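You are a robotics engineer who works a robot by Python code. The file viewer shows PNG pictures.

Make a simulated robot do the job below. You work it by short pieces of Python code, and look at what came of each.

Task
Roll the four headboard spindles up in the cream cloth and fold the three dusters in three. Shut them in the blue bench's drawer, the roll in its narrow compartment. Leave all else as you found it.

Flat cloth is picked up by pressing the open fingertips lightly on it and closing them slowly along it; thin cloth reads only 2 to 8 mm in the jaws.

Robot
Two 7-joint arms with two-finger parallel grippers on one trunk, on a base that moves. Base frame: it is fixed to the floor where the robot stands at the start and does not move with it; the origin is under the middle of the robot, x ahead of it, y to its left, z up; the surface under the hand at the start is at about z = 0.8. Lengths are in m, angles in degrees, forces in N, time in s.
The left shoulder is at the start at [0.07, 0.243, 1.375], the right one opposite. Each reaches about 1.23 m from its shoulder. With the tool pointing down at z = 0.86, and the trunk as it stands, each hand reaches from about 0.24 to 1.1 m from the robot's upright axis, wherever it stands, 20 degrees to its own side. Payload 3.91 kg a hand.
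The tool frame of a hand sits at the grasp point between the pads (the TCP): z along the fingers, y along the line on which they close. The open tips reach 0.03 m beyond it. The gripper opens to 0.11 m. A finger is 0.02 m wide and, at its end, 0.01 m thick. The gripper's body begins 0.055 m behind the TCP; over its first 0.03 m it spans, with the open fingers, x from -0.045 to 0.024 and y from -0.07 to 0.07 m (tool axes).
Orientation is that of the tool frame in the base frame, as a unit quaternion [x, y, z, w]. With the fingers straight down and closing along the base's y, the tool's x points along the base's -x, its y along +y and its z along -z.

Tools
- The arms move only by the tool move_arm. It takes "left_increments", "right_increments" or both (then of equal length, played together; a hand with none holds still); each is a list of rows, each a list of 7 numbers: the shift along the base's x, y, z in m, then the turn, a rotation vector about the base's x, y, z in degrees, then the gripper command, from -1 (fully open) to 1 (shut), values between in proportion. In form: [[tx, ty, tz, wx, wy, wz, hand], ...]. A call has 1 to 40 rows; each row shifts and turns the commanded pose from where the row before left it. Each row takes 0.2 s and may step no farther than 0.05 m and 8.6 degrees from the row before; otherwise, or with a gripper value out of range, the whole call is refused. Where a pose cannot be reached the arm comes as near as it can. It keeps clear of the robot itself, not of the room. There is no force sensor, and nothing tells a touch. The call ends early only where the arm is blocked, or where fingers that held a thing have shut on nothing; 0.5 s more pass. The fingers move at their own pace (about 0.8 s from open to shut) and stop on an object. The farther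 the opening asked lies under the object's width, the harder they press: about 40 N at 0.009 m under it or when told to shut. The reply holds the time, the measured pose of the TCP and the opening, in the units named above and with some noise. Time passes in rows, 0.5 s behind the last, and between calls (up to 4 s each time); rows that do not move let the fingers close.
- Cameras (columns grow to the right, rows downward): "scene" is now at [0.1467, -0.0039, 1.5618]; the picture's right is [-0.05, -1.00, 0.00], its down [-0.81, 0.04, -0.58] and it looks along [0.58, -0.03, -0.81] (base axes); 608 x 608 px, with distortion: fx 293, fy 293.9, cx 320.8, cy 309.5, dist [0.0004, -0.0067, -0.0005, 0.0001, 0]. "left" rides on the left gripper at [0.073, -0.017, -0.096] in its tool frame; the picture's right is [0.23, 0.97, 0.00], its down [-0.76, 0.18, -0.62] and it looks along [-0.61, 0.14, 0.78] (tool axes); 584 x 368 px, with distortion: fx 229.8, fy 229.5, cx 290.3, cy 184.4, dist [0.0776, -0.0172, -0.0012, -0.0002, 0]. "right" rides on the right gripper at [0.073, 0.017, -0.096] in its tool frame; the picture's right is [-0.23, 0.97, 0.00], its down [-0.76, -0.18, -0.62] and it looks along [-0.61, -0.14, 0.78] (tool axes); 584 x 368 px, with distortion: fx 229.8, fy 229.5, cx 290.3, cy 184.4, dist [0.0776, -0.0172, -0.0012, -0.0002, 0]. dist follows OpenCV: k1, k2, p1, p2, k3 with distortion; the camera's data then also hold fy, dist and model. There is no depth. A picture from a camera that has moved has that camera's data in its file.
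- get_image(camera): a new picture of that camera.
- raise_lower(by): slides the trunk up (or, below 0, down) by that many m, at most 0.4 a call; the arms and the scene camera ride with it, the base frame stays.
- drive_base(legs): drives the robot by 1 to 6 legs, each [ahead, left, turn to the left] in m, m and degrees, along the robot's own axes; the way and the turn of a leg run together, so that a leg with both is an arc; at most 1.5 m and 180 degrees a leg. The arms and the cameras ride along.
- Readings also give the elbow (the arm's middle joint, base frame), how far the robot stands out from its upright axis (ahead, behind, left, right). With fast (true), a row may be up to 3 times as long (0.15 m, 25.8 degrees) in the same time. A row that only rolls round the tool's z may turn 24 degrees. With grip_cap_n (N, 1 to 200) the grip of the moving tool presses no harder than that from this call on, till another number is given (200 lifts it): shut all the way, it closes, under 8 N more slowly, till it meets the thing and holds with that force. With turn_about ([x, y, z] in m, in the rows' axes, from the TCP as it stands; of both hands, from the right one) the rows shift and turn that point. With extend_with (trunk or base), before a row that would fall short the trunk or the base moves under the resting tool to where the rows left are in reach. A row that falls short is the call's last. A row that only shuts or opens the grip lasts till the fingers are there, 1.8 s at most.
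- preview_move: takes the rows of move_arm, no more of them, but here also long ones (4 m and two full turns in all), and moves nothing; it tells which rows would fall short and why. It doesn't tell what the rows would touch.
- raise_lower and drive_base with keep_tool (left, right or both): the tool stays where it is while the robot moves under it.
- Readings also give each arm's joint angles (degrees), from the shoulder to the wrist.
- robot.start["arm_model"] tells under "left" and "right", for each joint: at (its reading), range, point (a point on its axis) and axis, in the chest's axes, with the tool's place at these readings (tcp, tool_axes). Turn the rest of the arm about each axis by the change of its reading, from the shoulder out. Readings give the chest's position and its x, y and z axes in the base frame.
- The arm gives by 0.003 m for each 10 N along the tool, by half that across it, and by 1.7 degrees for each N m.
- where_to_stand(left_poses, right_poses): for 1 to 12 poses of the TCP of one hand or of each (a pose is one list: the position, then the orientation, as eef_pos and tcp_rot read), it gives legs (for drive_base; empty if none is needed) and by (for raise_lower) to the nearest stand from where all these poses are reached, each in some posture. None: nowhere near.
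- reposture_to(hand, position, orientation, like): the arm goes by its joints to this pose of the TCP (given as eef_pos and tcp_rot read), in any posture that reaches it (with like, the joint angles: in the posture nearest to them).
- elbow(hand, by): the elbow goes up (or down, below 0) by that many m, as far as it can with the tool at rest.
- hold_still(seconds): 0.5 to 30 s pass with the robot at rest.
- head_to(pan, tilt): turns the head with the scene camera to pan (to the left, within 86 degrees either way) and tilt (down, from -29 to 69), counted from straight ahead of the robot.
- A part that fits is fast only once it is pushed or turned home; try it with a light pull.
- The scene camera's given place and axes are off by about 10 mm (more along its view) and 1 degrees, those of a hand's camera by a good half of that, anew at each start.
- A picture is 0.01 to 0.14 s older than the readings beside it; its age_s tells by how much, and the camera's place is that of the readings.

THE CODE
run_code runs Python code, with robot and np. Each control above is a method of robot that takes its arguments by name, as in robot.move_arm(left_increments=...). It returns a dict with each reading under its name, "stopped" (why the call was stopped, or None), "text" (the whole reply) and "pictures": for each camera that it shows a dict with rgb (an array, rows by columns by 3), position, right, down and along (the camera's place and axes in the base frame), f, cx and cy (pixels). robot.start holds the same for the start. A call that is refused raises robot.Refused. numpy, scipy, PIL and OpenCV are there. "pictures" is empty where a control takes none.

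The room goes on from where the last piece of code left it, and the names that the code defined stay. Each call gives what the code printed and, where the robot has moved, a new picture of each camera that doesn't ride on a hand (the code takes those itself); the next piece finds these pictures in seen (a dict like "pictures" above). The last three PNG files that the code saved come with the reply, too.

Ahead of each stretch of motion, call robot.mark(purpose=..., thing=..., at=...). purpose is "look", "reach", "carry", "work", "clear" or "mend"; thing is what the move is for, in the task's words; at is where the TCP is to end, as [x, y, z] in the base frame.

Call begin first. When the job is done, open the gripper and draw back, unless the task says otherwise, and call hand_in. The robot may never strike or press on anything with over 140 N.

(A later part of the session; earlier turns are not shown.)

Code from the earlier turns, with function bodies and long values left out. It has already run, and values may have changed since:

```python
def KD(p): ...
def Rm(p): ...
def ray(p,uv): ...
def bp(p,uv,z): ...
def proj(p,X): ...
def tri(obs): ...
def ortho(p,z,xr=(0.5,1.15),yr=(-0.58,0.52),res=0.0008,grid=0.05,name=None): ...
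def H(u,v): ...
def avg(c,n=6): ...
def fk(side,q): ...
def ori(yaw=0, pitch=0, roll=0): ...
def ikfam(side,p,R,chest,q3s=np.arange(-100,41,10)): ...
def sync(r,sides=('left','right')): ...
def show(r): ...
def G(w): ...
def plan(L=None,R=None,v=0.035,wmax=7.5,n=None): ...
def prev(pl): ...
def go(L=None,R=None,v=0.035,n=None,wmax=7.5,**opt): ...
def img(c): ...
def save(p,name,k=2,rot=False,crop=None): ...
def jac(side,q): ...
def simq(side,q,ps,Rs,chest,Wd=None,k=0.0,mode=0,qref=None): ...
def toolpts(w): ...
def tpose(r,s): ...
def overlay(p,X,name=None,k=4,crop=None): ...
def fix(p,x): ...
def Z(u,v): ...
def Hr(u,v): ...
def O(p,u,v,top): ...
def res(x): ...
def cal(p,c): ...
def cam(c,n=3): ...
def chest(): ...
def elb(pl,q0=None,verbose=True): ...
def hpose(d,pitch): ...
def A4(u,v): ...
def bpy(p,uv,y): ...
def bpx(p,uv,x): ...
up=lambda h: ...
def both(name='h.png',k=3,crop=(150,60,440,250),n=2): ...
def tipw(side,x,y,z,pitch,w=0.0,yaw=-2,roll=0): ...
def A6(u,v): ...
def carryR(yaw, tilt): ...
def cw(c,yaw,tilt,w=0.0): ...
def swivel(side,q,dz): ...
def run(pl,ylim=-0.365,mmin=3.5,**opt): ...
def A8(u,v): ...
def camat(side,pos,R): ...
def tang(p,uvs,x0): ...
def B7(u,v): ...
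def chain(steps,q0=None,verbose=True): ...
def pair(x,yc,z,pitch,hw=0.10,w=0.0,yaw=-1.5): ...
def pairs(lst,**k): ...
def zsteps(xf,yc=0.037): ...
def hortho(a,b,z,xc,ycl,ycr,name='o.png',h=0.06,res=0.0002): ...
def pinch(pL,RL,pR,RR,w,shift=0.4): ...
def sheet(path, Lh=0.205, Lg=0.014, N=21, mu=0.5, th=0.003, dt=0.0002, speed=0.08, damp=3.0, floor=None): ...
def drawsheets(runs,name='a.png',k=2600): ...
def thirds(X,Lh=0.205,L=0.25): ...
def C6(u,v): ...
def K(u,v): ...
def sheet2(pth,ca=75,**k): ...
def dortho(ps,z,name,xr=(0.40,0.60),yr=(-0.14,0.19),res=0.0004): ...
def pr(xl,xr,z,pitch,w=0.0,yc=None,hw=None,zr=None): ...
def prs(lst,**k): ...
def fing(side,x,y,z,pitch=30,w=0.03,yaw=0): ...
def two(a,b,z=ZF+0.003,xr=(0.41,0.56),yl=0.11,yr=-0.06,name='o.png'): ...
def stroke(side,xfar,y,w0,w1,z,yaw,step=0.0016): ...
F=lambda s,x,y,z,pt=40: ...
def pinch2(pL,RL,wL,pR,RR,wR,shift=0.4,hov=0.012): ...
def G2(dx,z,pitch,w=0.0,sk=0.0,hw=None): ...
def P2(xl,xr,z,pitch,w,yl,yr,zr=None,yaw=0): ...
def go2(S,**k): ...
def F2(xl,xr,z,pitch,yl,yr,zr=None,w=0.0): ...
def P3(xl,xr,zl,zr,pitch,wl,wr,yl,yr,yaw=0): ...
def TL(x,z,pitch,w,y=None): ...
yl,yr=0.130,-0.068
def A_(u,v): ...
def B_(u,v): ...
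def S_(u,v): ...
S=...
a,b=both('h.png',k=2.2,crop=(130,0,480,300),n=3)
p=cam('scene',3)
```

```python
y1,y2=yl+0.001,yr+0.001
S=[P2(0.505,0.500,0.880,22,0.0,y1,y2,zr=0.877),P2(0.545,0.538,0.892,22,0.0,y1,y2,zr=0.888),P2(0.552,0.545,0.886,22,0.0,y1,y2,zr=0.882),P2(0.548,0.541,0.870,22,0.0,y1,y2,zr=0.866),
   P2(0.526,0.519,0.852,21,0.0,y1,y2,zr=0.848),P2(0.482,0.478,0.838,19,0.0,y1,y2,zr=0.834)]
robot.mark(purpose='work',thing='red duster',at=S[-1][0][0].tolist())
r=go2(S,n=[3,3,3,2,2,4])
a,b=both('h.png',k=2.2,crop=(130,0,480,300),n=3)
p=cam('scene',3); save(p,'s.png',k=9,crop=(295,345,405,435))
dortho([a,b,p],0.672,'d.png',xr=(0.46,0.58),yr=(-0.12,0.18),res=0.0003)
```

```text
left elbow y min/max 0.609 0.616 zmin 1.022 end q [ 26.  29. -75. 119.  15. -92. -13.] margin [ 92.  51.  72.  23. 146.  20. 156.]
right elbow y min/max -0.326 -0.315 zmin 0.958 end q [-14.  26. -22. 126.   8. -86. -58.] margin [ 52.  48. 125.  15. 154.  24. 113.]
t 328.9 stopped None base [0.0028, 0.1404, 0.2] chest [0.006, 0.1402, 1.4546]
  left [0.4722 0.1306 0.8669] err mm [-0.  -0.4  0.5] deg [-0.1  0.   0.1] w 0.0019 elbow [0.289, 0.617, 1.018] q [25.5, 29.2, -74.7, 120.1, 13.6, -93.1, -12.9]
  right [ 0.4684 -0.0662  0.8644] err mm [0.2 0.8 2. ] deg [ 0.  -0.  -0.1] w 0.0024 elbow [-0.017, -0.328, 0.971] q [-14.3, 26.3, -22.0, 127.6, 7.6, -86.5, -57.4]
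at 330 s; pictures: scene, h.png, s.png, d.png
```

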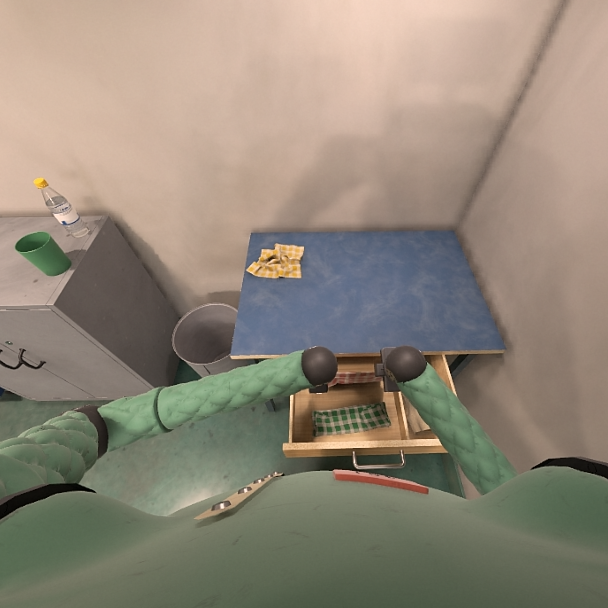

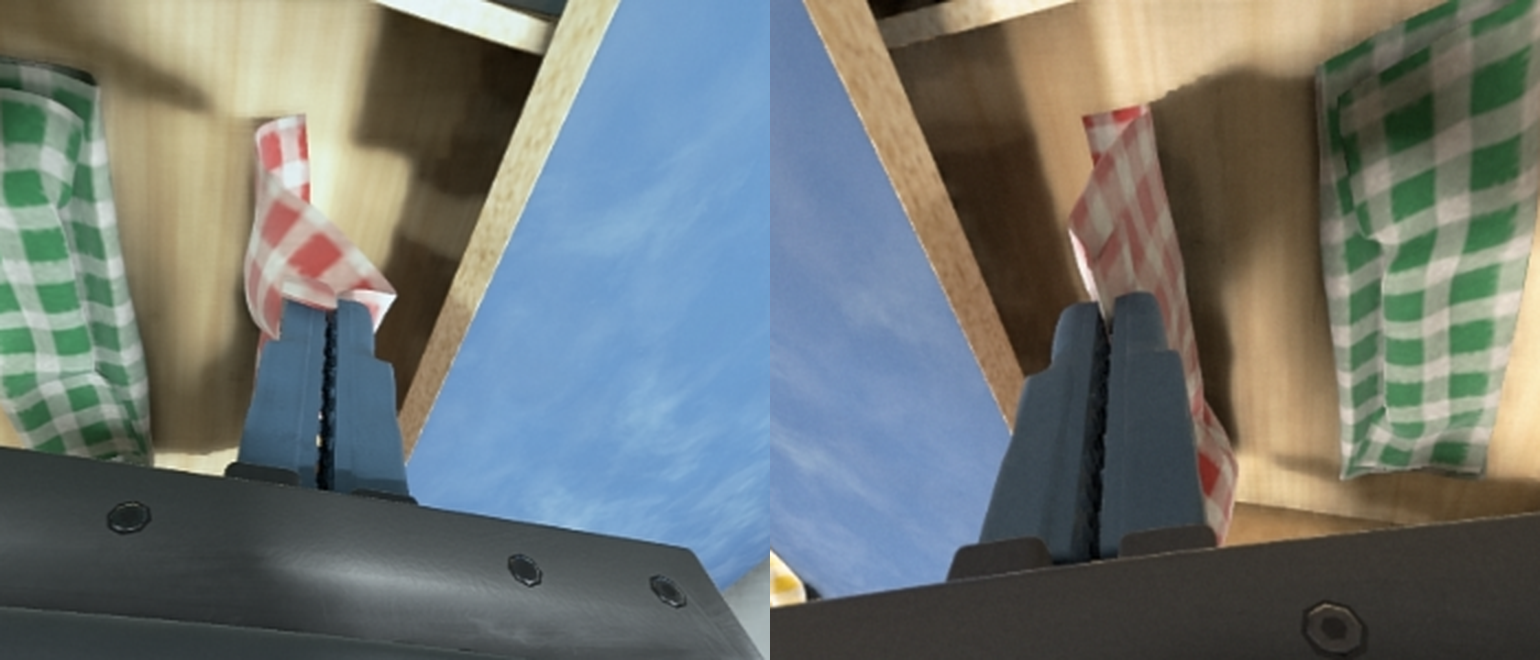

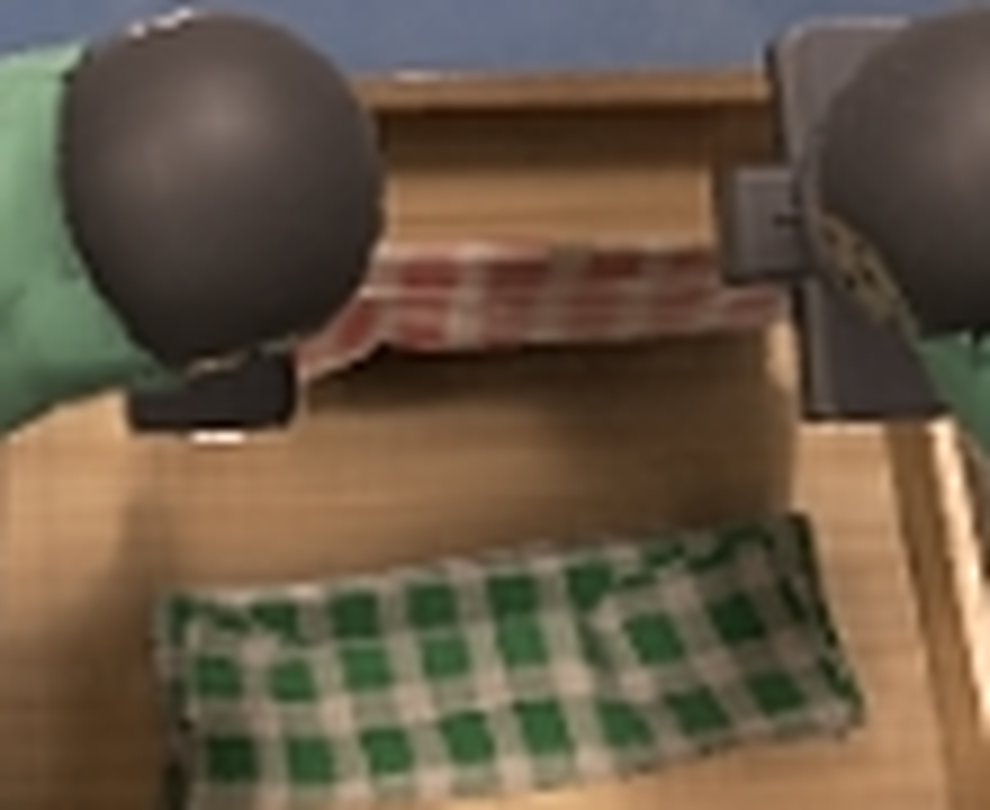

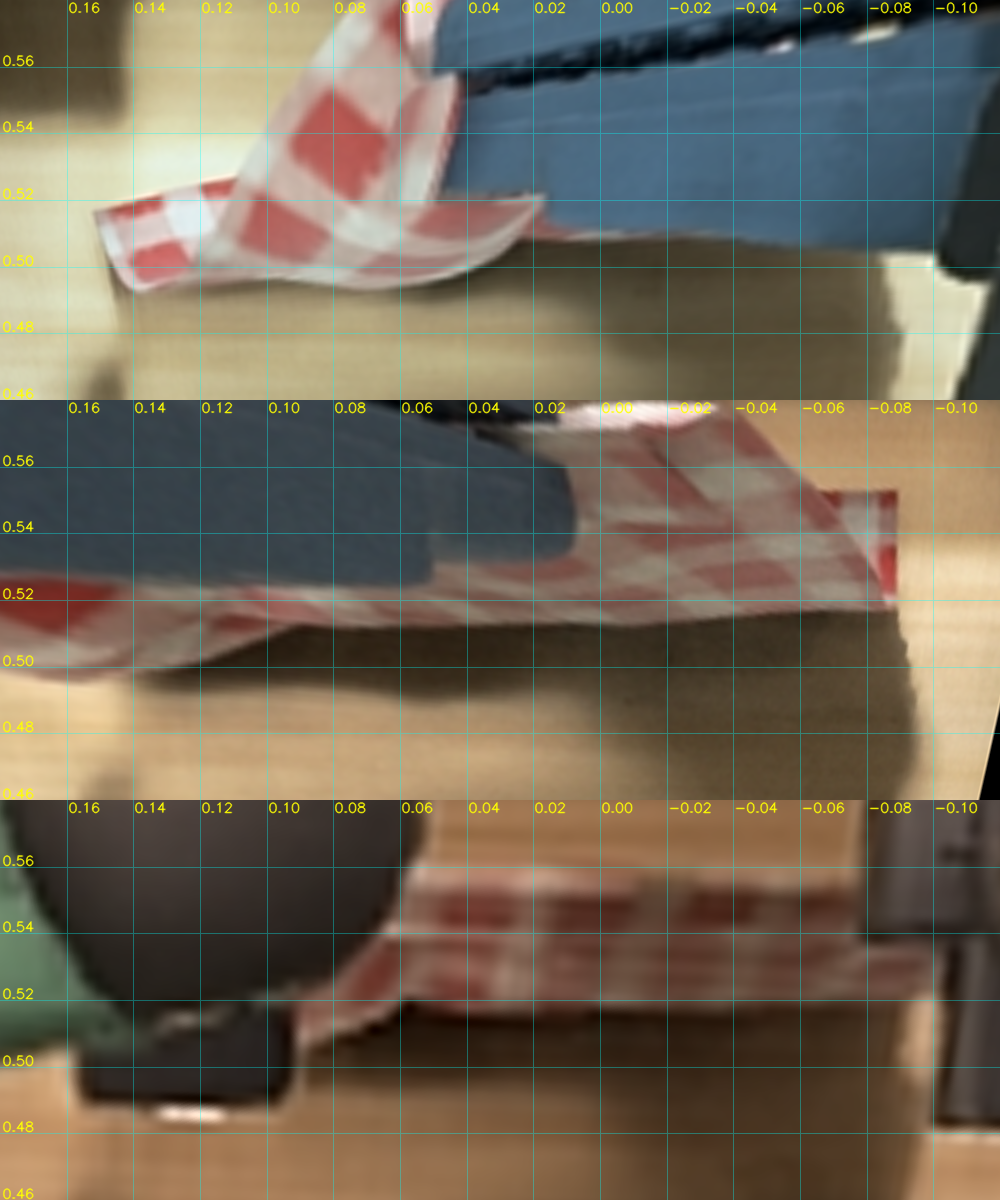

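```python
S=[P2(0.474,0.454,0.822,18,0.0,y1,y2+0.001,zr=0.826),P2(0.452,0.431,0.786,15,0.0,y1,y2+0.001,zr=0.789)]
robot.mark(purpose='work',thing='red duster',at=S[-1][0][0].tolist())
r=go2(S,n=[2,3])
a,b=both('h.png',k=2.2,crop=(130,0,480,300),n=3)
p=cam('scene',3); save(p,'s.png',k=9,crop=(295,355,405,445))
two(a,b,z=0.672,xr=(0.40,0.56),yl=0.11,yr=-0.055)
```

```text
left elbow y min/max 0.614 0.615 zmin 1.010 end q [ 23.  29. -76. 116.  15. -89. -13.] margin [ 89.  52.  71.  26. 149.  23. 159.]
right elbow y min/max -0.331 -0.329 zmin 0.971 end q [-18.  26. -23. 124.   8. -84. -57.] margin [ 48.  49. 124.  17. 156.  29. 115.]
t 331.0 stopped None base [0.0028, 0.1404, 0.2] chest [0.0056, 0.1402, 1.4551]
  left [0.4444 0.1304 0.8151] err mm [ 0.2 -0.6  0.1] deg [ 0.   0.2 -0.1] w 0.0019 elbow [0.266, 0.616, 1.007] q [22.6, 29.1, -75.8, 116.4, 14.3, -89.7, -13.0]
  right [ 0.4238 -0.0653  0.8196] err mm [0.6 0.7 1.6] deg [-0.  -0.1  0. ] w 0.0024 elbow [-0.053, -0.33, 0.98] q [-18.6, 26.6, -22.9, 125.6, 7.1, -84.2, -56.8]
at 331 s; pictures: scene, h.png, s.png, o.png
```

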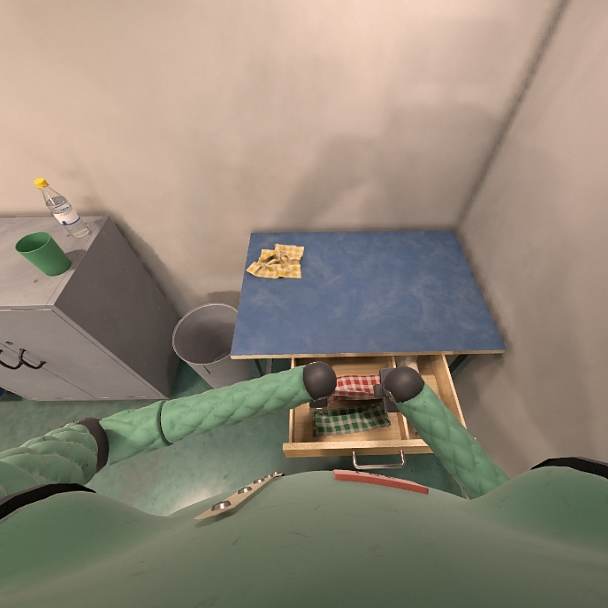

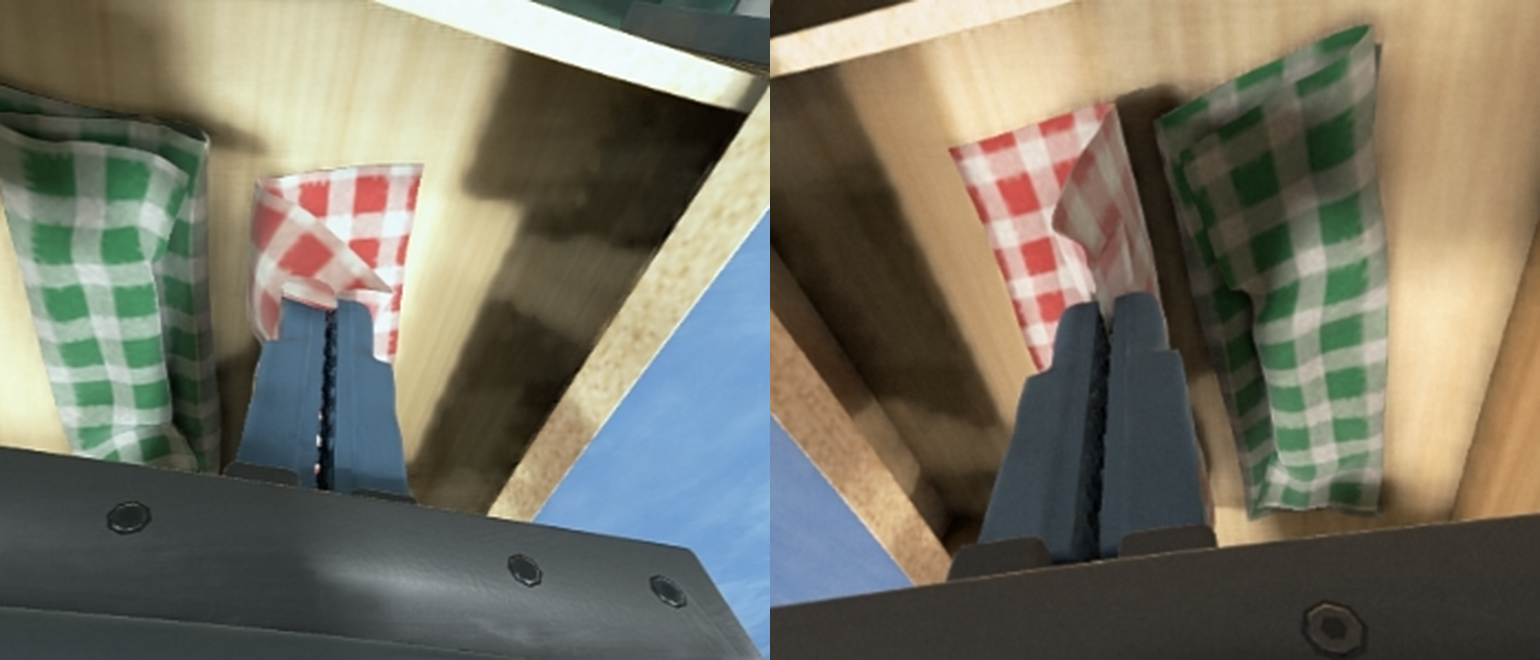

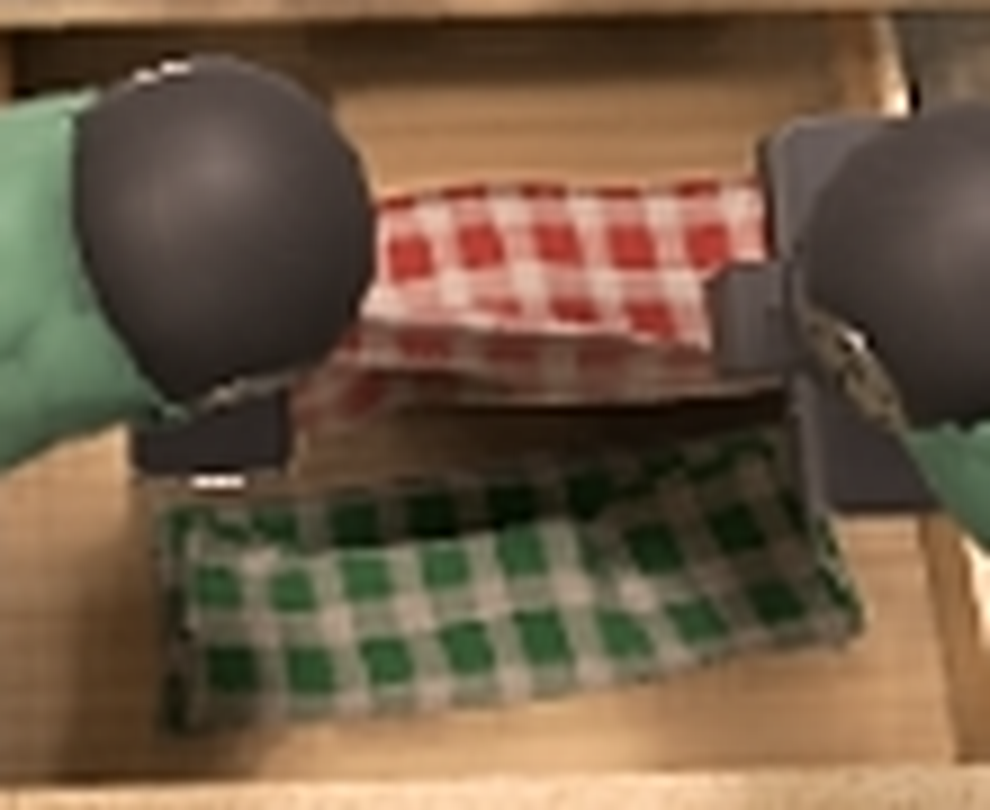

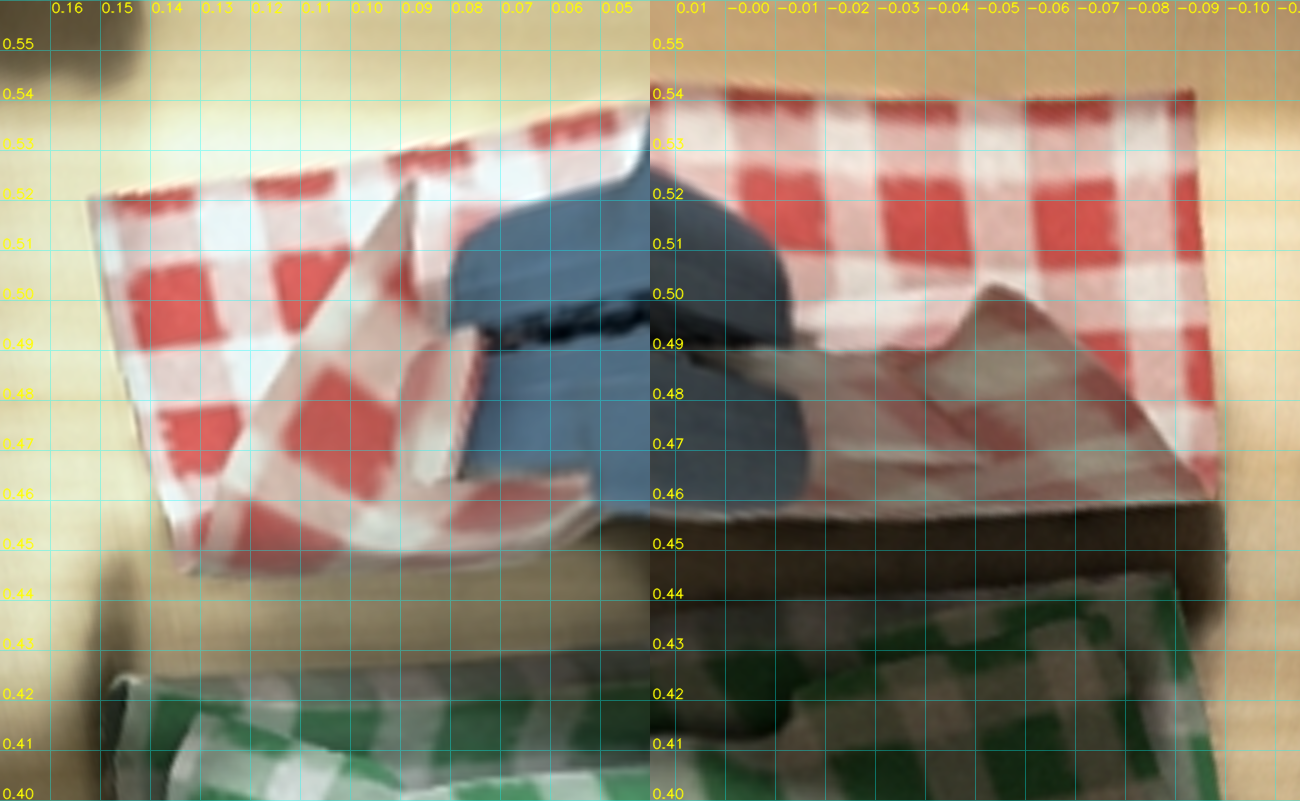

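```python
S=[P2(0.452,0.424,0.783,15,0.0,y1,y2+0.001,zr=0.788),P2(0.460,0.460,0.758,17,0.0,y1,y2,zr=0.762),P2(0.488,0.498,0.728,20,0.0,y1,y2,zr=0.729),P2(0.482,0.494,0.708,14,0.0,y1,y2),P2(0.468,0.482,0.700,6,0.0,y1,y2)]
robot.mark(purpose='work',thing='red duster',at=S[-1][0][0].tolist())
r=go2(S,n=[1,3,3,2,2])
a,b=both('h.png',k=2.6,crop=(150,20,460,270),n=3)
p=cam('scene',3); save(p,'s.png',k=9,crop=(295,355,405,445))
two(a,b,z=0.675,xr=(0.41,0.57),yl=0.11,yr=-0.055)
```

```text
left elbow y min/max 0.592 0.614 zmin 1.001 end q [ 23.  27. -75. 103.  24. -82. -18.] margin [ 88.  50.  70.  29. 140.  26. 154.]
right elbow y min/max -0.331 -0.300 zmin 0.953 end q [-10.  23. -24. 108.  14. -85. -61.] margin [ 47.  46. 123.  19. 150.  30. 111.]
t 334.0 stopped None base [0.0027, 0.1404, 0.2] chest [0.007, 0.1403, 1.4542]
  left [0.4649 0.1298 0.7302] err mm [ 0.  -1.2  0.4] deg [-0.1  0.2 -0. ] w 0.0019 elbow [0.272, 0.595, 0.999] q [22.8, 26.7, -75.2, 104.3, 23.1, -83.0, -17.3]
  right [ 0.4794 -0.0665  0.7317] err mm [0.5 0.5 1.9] deg [-0.   0.2  0. ] w 0.0024 elbow [0.015, -0.301, 0.954] q [-10.3, 23.2, -24.0, 110.2, 13.4, -85.2, -60.6]
at 334 s; pictures: scene, h.png, s.png, o.png
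```

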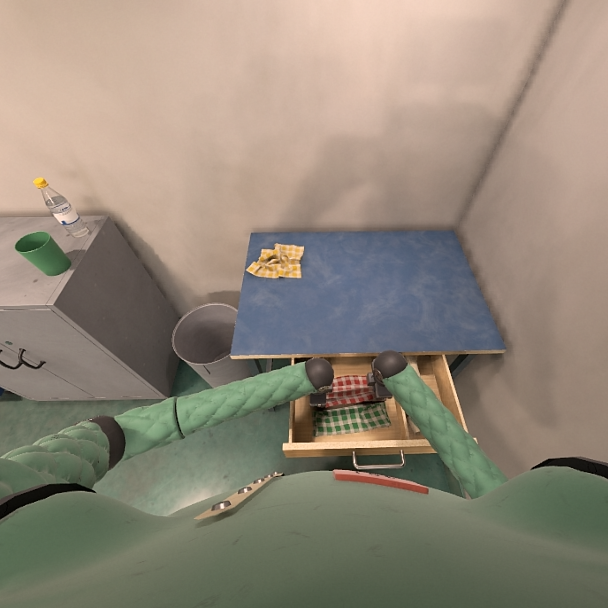

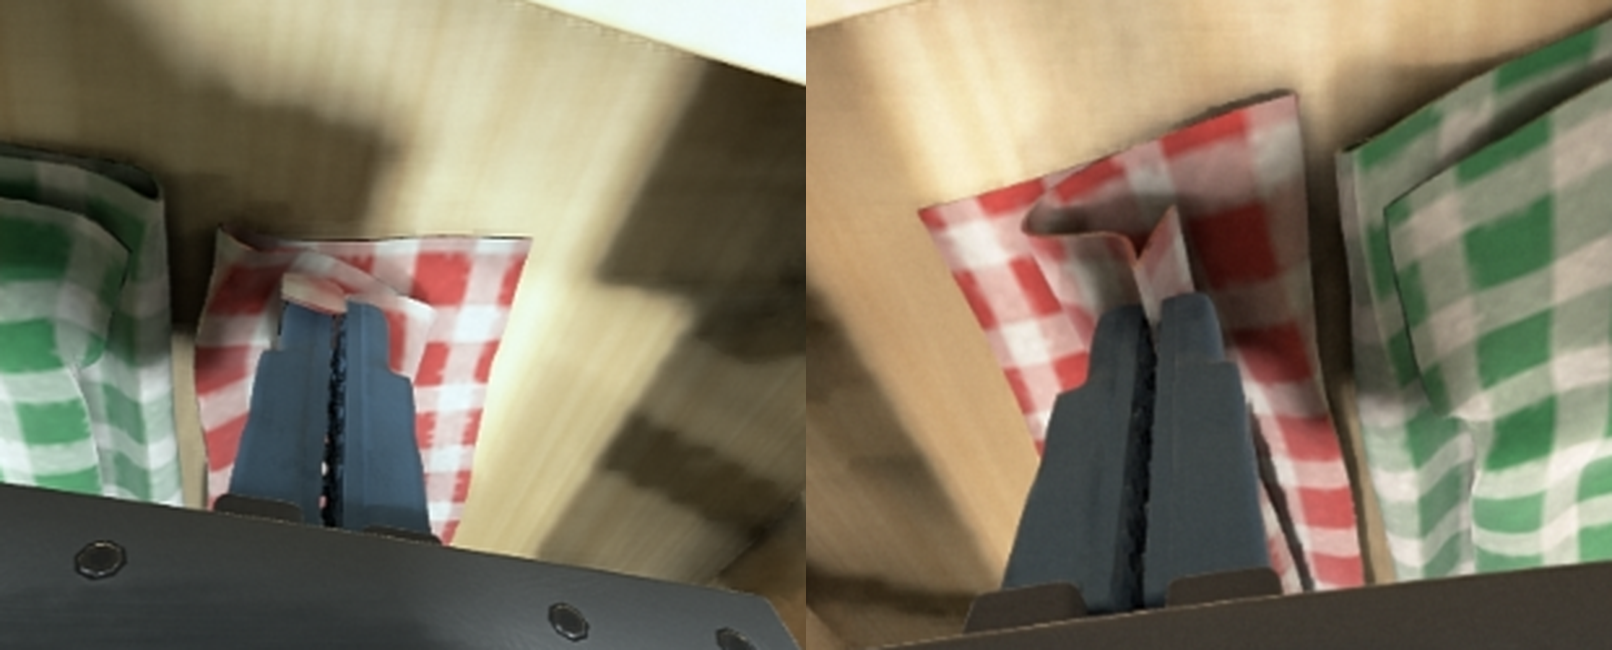

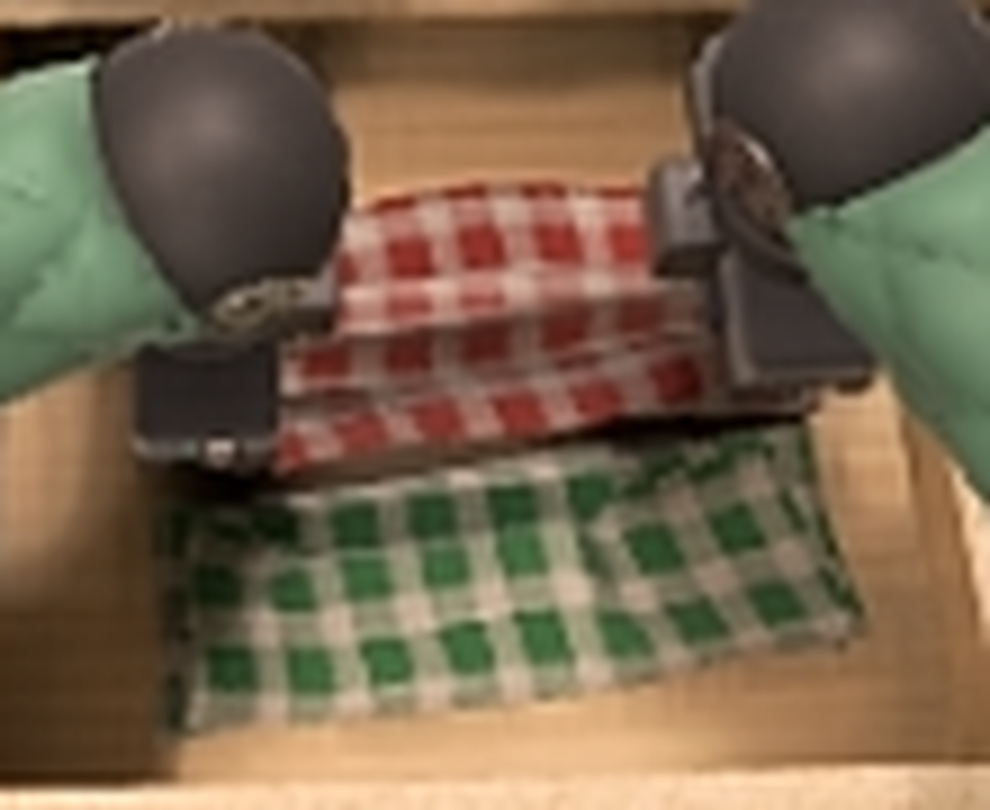

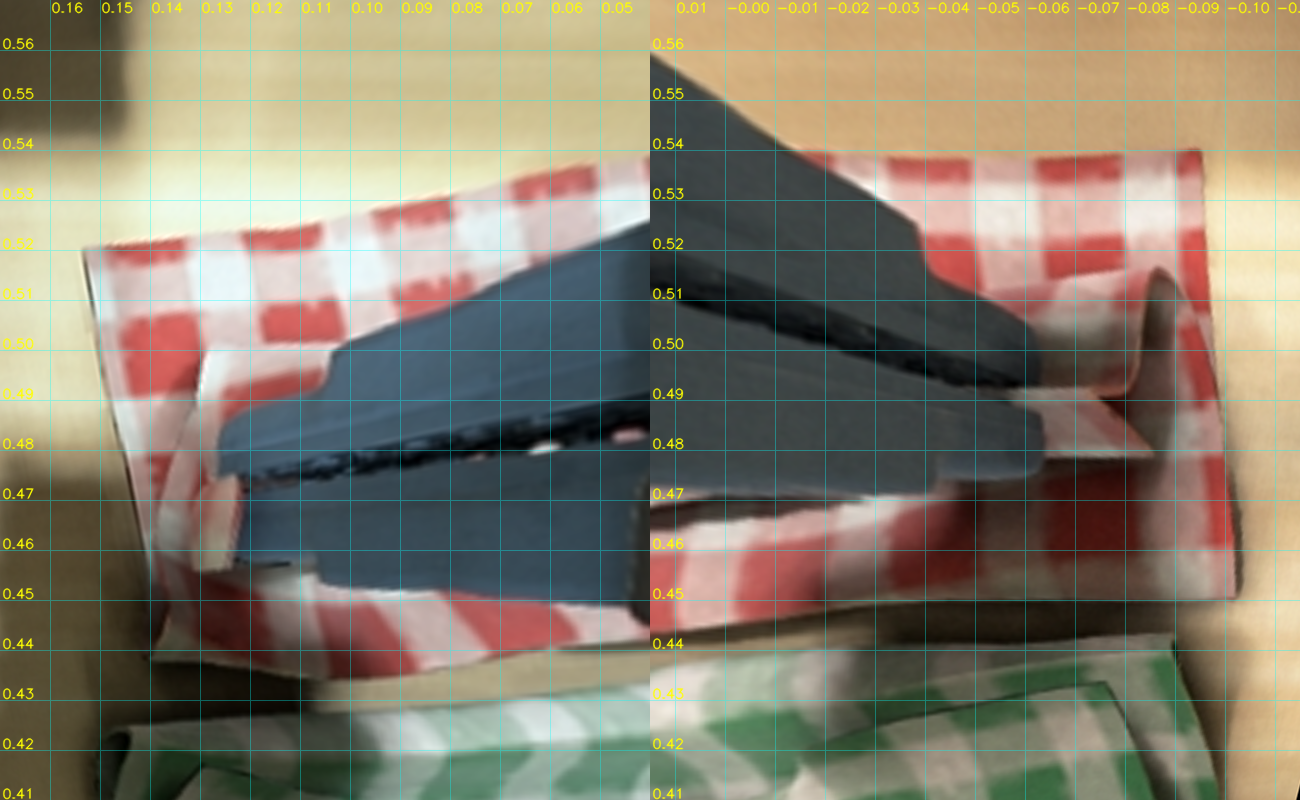

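```python
S=[P2(0.488,0.499,0.725,16,0.0,y1,y2),P2(0.503,0.514,0.742,22,0.0,y1,y2),P2(0.506,0.517,0.722,22,0.0,y1,y2)]
robot.mark(purpose='work',thing='red duster',at=S[-1][0][0].tolist())
r=go2(S,n=[2,2,2])
a,b=both('h.png',k=2.6,crop=(150,20,460,270),n=3)
p=cam('scene',3); save(p,'s.png',k=9,crop=(295,355,405,445))
two(a,b,z=0.675,xr=(0.41,0.57),yl=0.11,yr=-0.055)
```

```text
left elbow y min/max 0.598 0.605 zmin 1.003 end q [ 23.  28. -77. 106.   8. -79. -13.] margin [ 89.  50.  70.  36. 145.  33. 156.]
right elbow y min/max -0.309 -0.303 zmin 0.955 end q [-12.  24. -24. 112.   5. -71. -59.] margin [ 53.  46. 123.  30. 153.  33. 112.]
t 335.9 stopped None base [0.0027, 0.1404, 0.2] chest [0.0067, 0.1404, 1.4548]
  left [0.4954 0.1307 0.7497] err mm [ 0.6 -0.3 -0.1] deg [-0.1  0.4  0.1] w 0.0019 elbow [0.274, 0.604, 1.004] q [23.5, 27.8, -77.7, 106.7, 7.4, -79.6, -12.3]
  right [ 0.5063 -0.0661  0.7516] err mm [0.5 0.9 1.8] deg [-0.2  0.1 -0. ] w 0.0024 elbow [-0.007, -0.306, 0.96] q [-12.8, 23.8, -23.9, 112.9, 4.1, -71.8, -58.2]
at 336 s; pictures: scene, h.png, s.png, o.png
```

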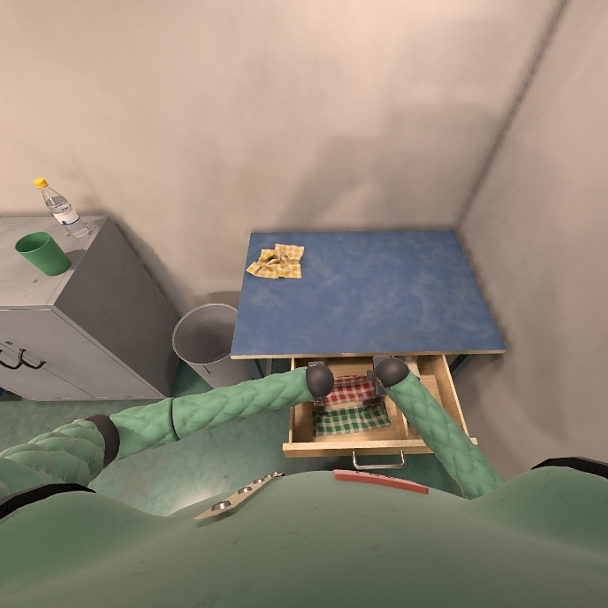

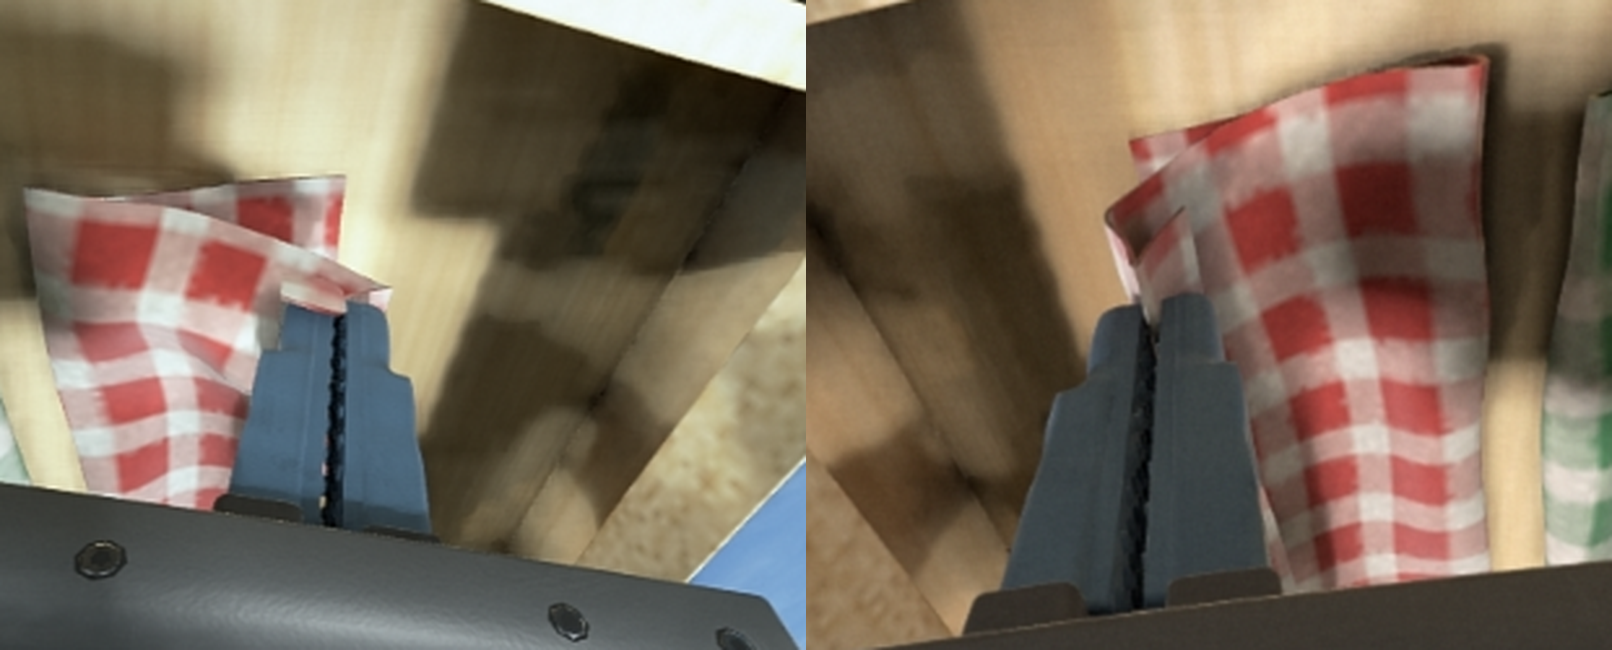

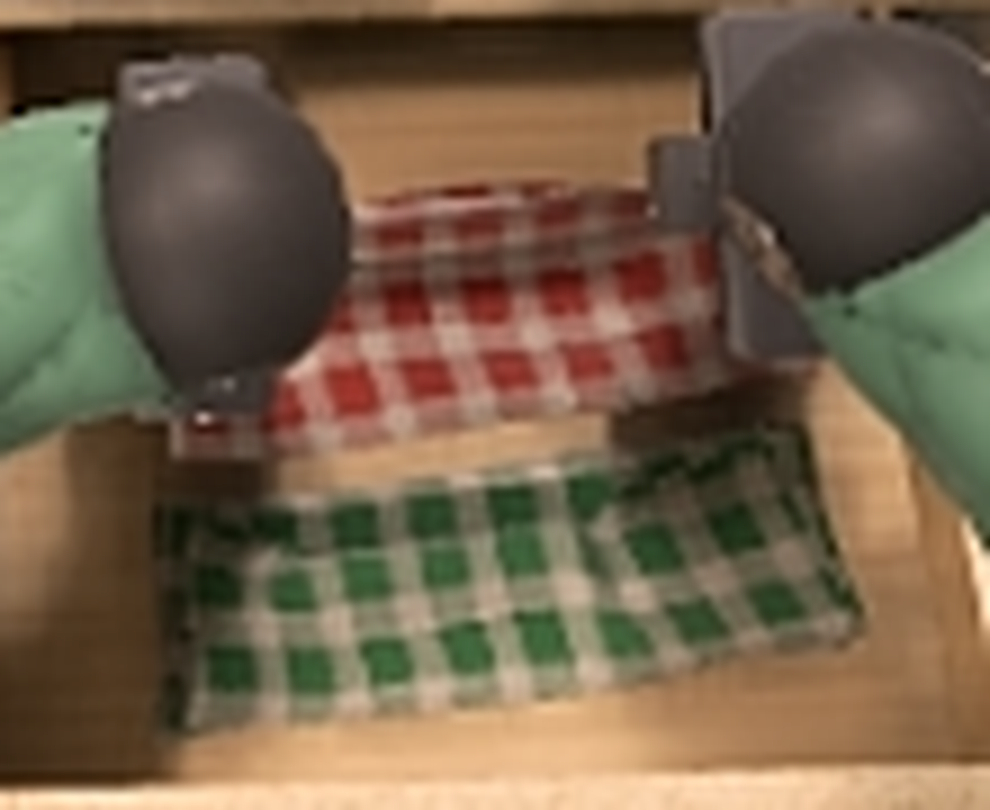

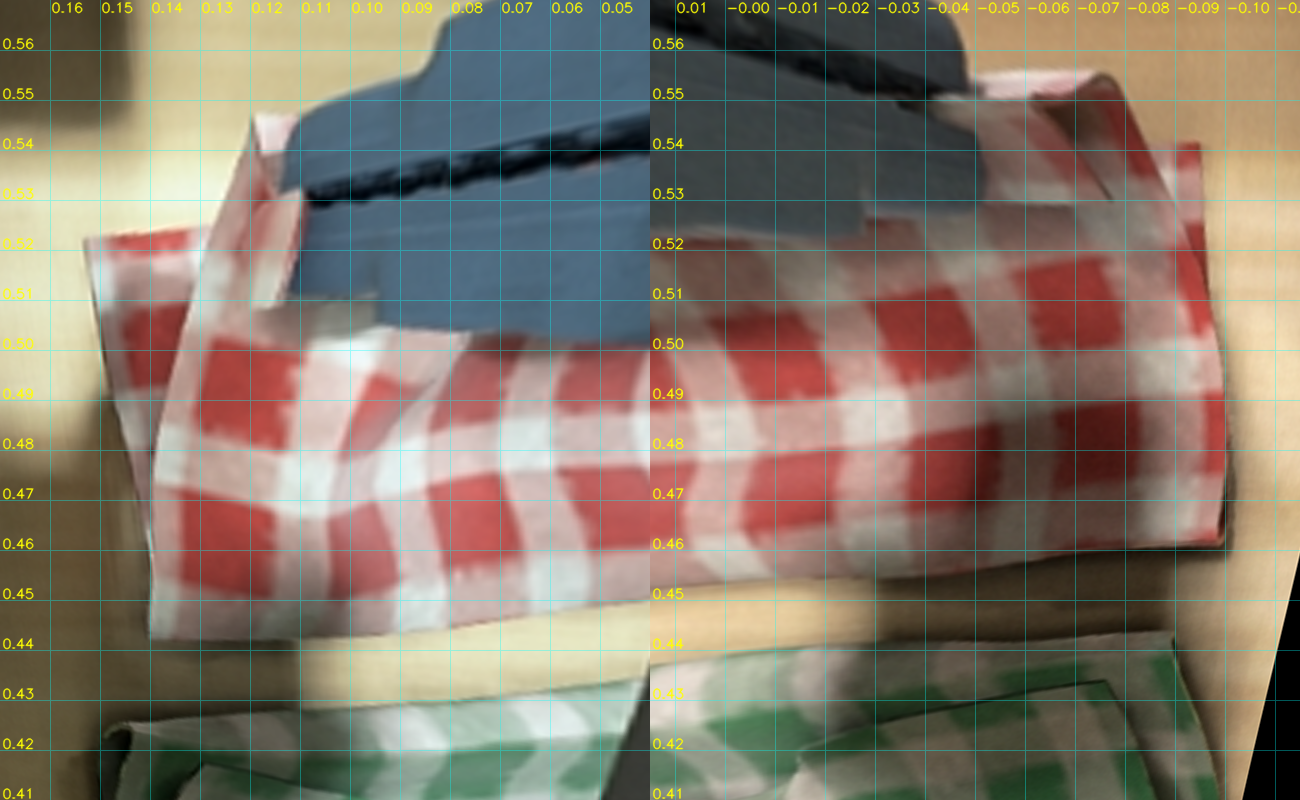

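```python
S=[P2(0.497,0.512,0.703,15,0.0,y1,y2),P2(0.478,0.498,0.690,6,0.0,y1,y2,zr=0.690),P2(0.484,0.505,0.677,2,0.0,y1,y2,zr=0.676)]
robot.mark(purpose='work',thing='red duster',at=S[-1][0][0].tolist())
r=go2(S,n=[2,3,2])
a,b=both('h.png',k=2.6,crop=(150,20,460,270),n=3)
p=cam('scene',3); save(p,'s.png',k=9,crop=(295,355,405,445))
two(a,b,z=0.675,xr=(0.41,0.57),yl=0.11,yr=-0.055)
```

```text
left elbow y min/max 0.581 0.598 zmin 1.002 end q [ 24.  25. -75.  98.  29. -81. -21.] margin [ 90.  48.  70.  40. 135.  34. 151.]
right elbow y min/max -0.302 -0.286 zmin 0.946 end q [ -6.  22. -25. 103.  16. -86. -63.] margin [ 55.  45. 122.  34. 148.  29. 109.]
t 337.9 stopped None base [0.0027, 0.1404, 0.2] chest [0.0083, 0.1403, 1.4548]
  left [0.4841 0.13   0.7072] err mm [ 1.1 -1.   0.2] deg [ 0.   0.4 -0. ] w 0.0019 elbow [0.284, 0.583, 0.999] q [24.1, 25.3, -74.6, 99.2, 28.3, -81.6, -20.3]
  right [ 0.5044 -0.0663  0.7077] err mm [0.4 0.7 1.7] deg [ 0.2 -0.   0.2] w 0.0024 elbow [0.0479, -0.292, 0.948] q [-6.4, 22.2, -24.8, 104.3, 16.2, -86.5, -61.9]
at 338 s; pictures: scene, h.png, s.png, o.png
```

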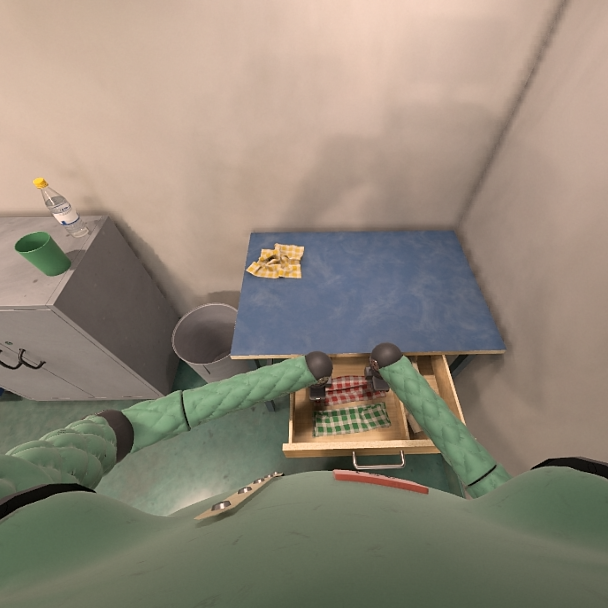

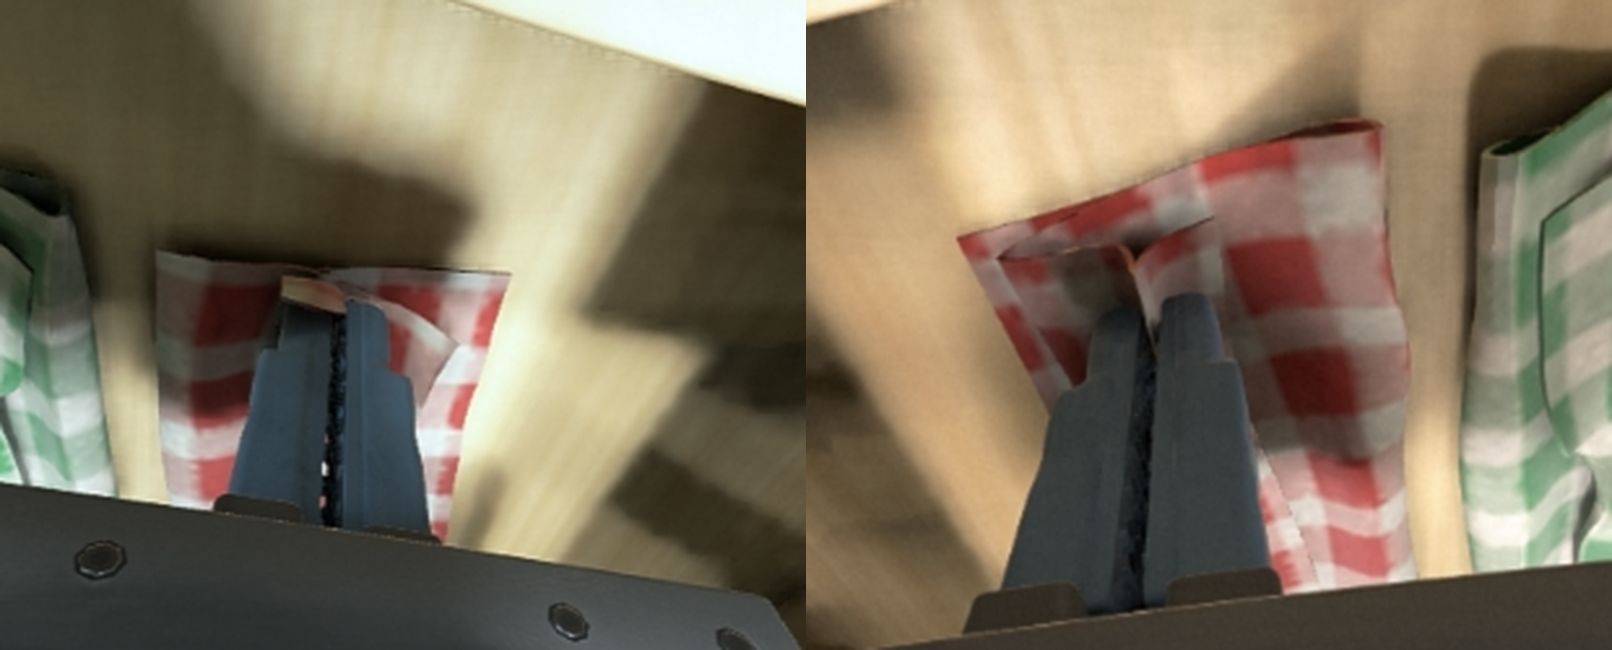

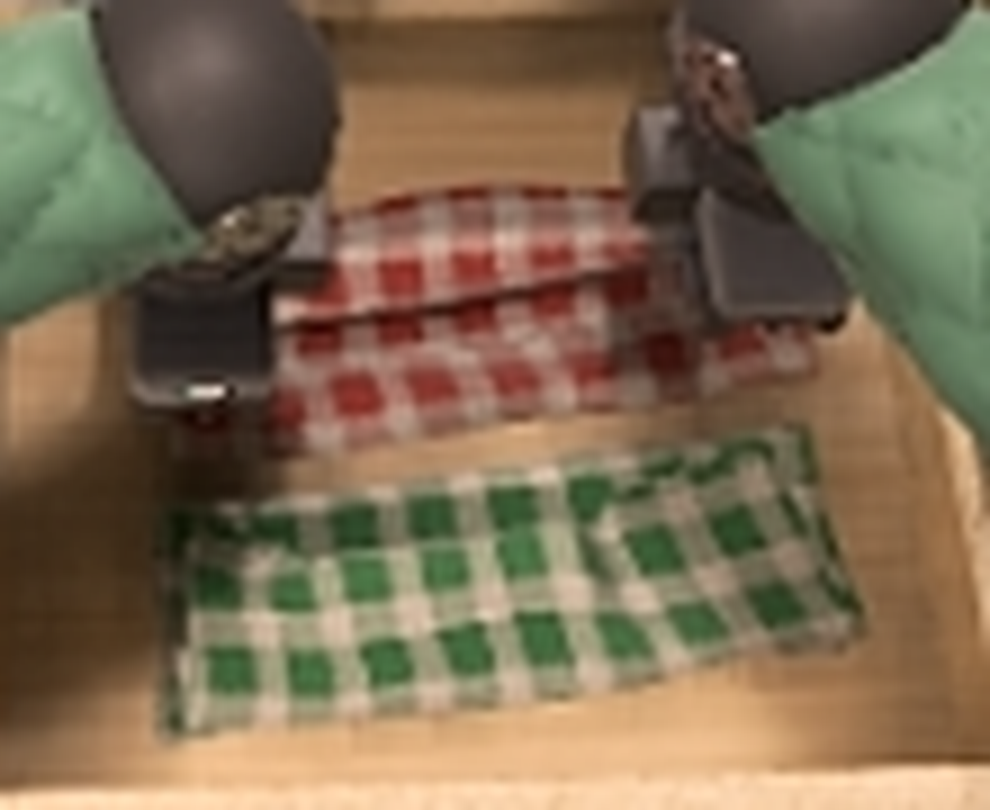

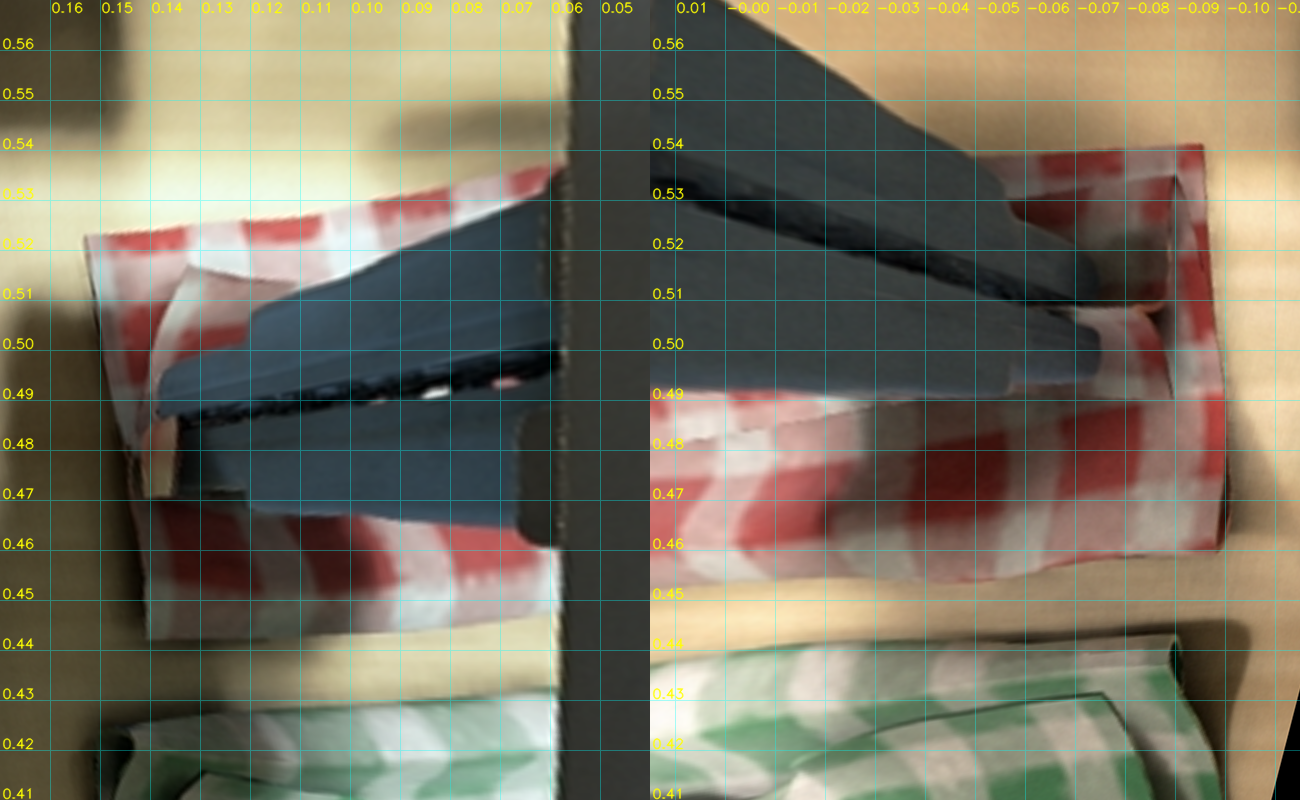

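```python
xl,xr=0.484,0.505; zl,zr_=0.6708,0.6693
S=[P2(xl,xr,zl,0,0.0,y1,y2,zr=zr_),P2(xl-0.0005,xr-0.0005,zl,0,0.004,y1,y2,zr=zr_),P3(xl-0.0165,xr-0.018,zl,zr_,0,0.035,0.038,y1,y2),P3(xl-0.0165,xr-0.018,zl,zr_,0,0.035,0.038,y1,y2),
   P3(xl-0.0165,xr-0.018,0.69,0.69,0,0.035,0.038,y1,y2),P2(0.47,0.48,0.735,20,0.03,0.12,-0.06)]
robot.mark(purpose='clear',thing='red duster',at=S[-1][0][0].tolist())
r=go2(S,n=[2,1,6,1,2,3])
a,b=both('h.png',k=2.6,crop=(150,20,460,270),n=3)
p=cam('scene',3); save(p,'s.png',k=9,crop=(295,355,405,445))
two(a,b,z=0.675,xr=(0.41,0.57),yl=0.11,yr=-0.055)
```

```text
left elbow y min/max 0.577 0.600 zmin 0.998 end q [ 22.  27. -78. 109.   8. -83. -11.] margin [ 88.  48.  69.  35. 133.  32. 150.]
right elbow y min/max -0.314 -0.286 zmin 0.946 end q [-15.  25. -25. 116.   4. -74. -57.] margin [ 51.  44. 122.  28. 147.  25. 109.]
t 342.2 stopped None base [0.0027, 0.1404, 0.2] chest [0.0063, 0.1402, 1.4544]
  left [0.4602 0.1194 0.7627] err mm [ 0.5 -0.6 -0.5] deg [-0.1  0.3 -0.1] w 0.0292 elbow [0.264, 0.601, 0.998] q [22.3, 27.5, -78.4, 109.9, 7.7, -83.2, -11.4]
  right [ 0.4703 -0.0595  0.7649] err mm [0.6 0.5 1.7] deg [-0.2 -0.1 -0.1] w 0.0294 elbow [-0.03, -0.313, 0.966] q [-15.5, 24.6, -24.4, 116.9, 3.7, -74.6, -57.0]
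at 342 s; pictures: scene, h.png, s.png, o.png
```

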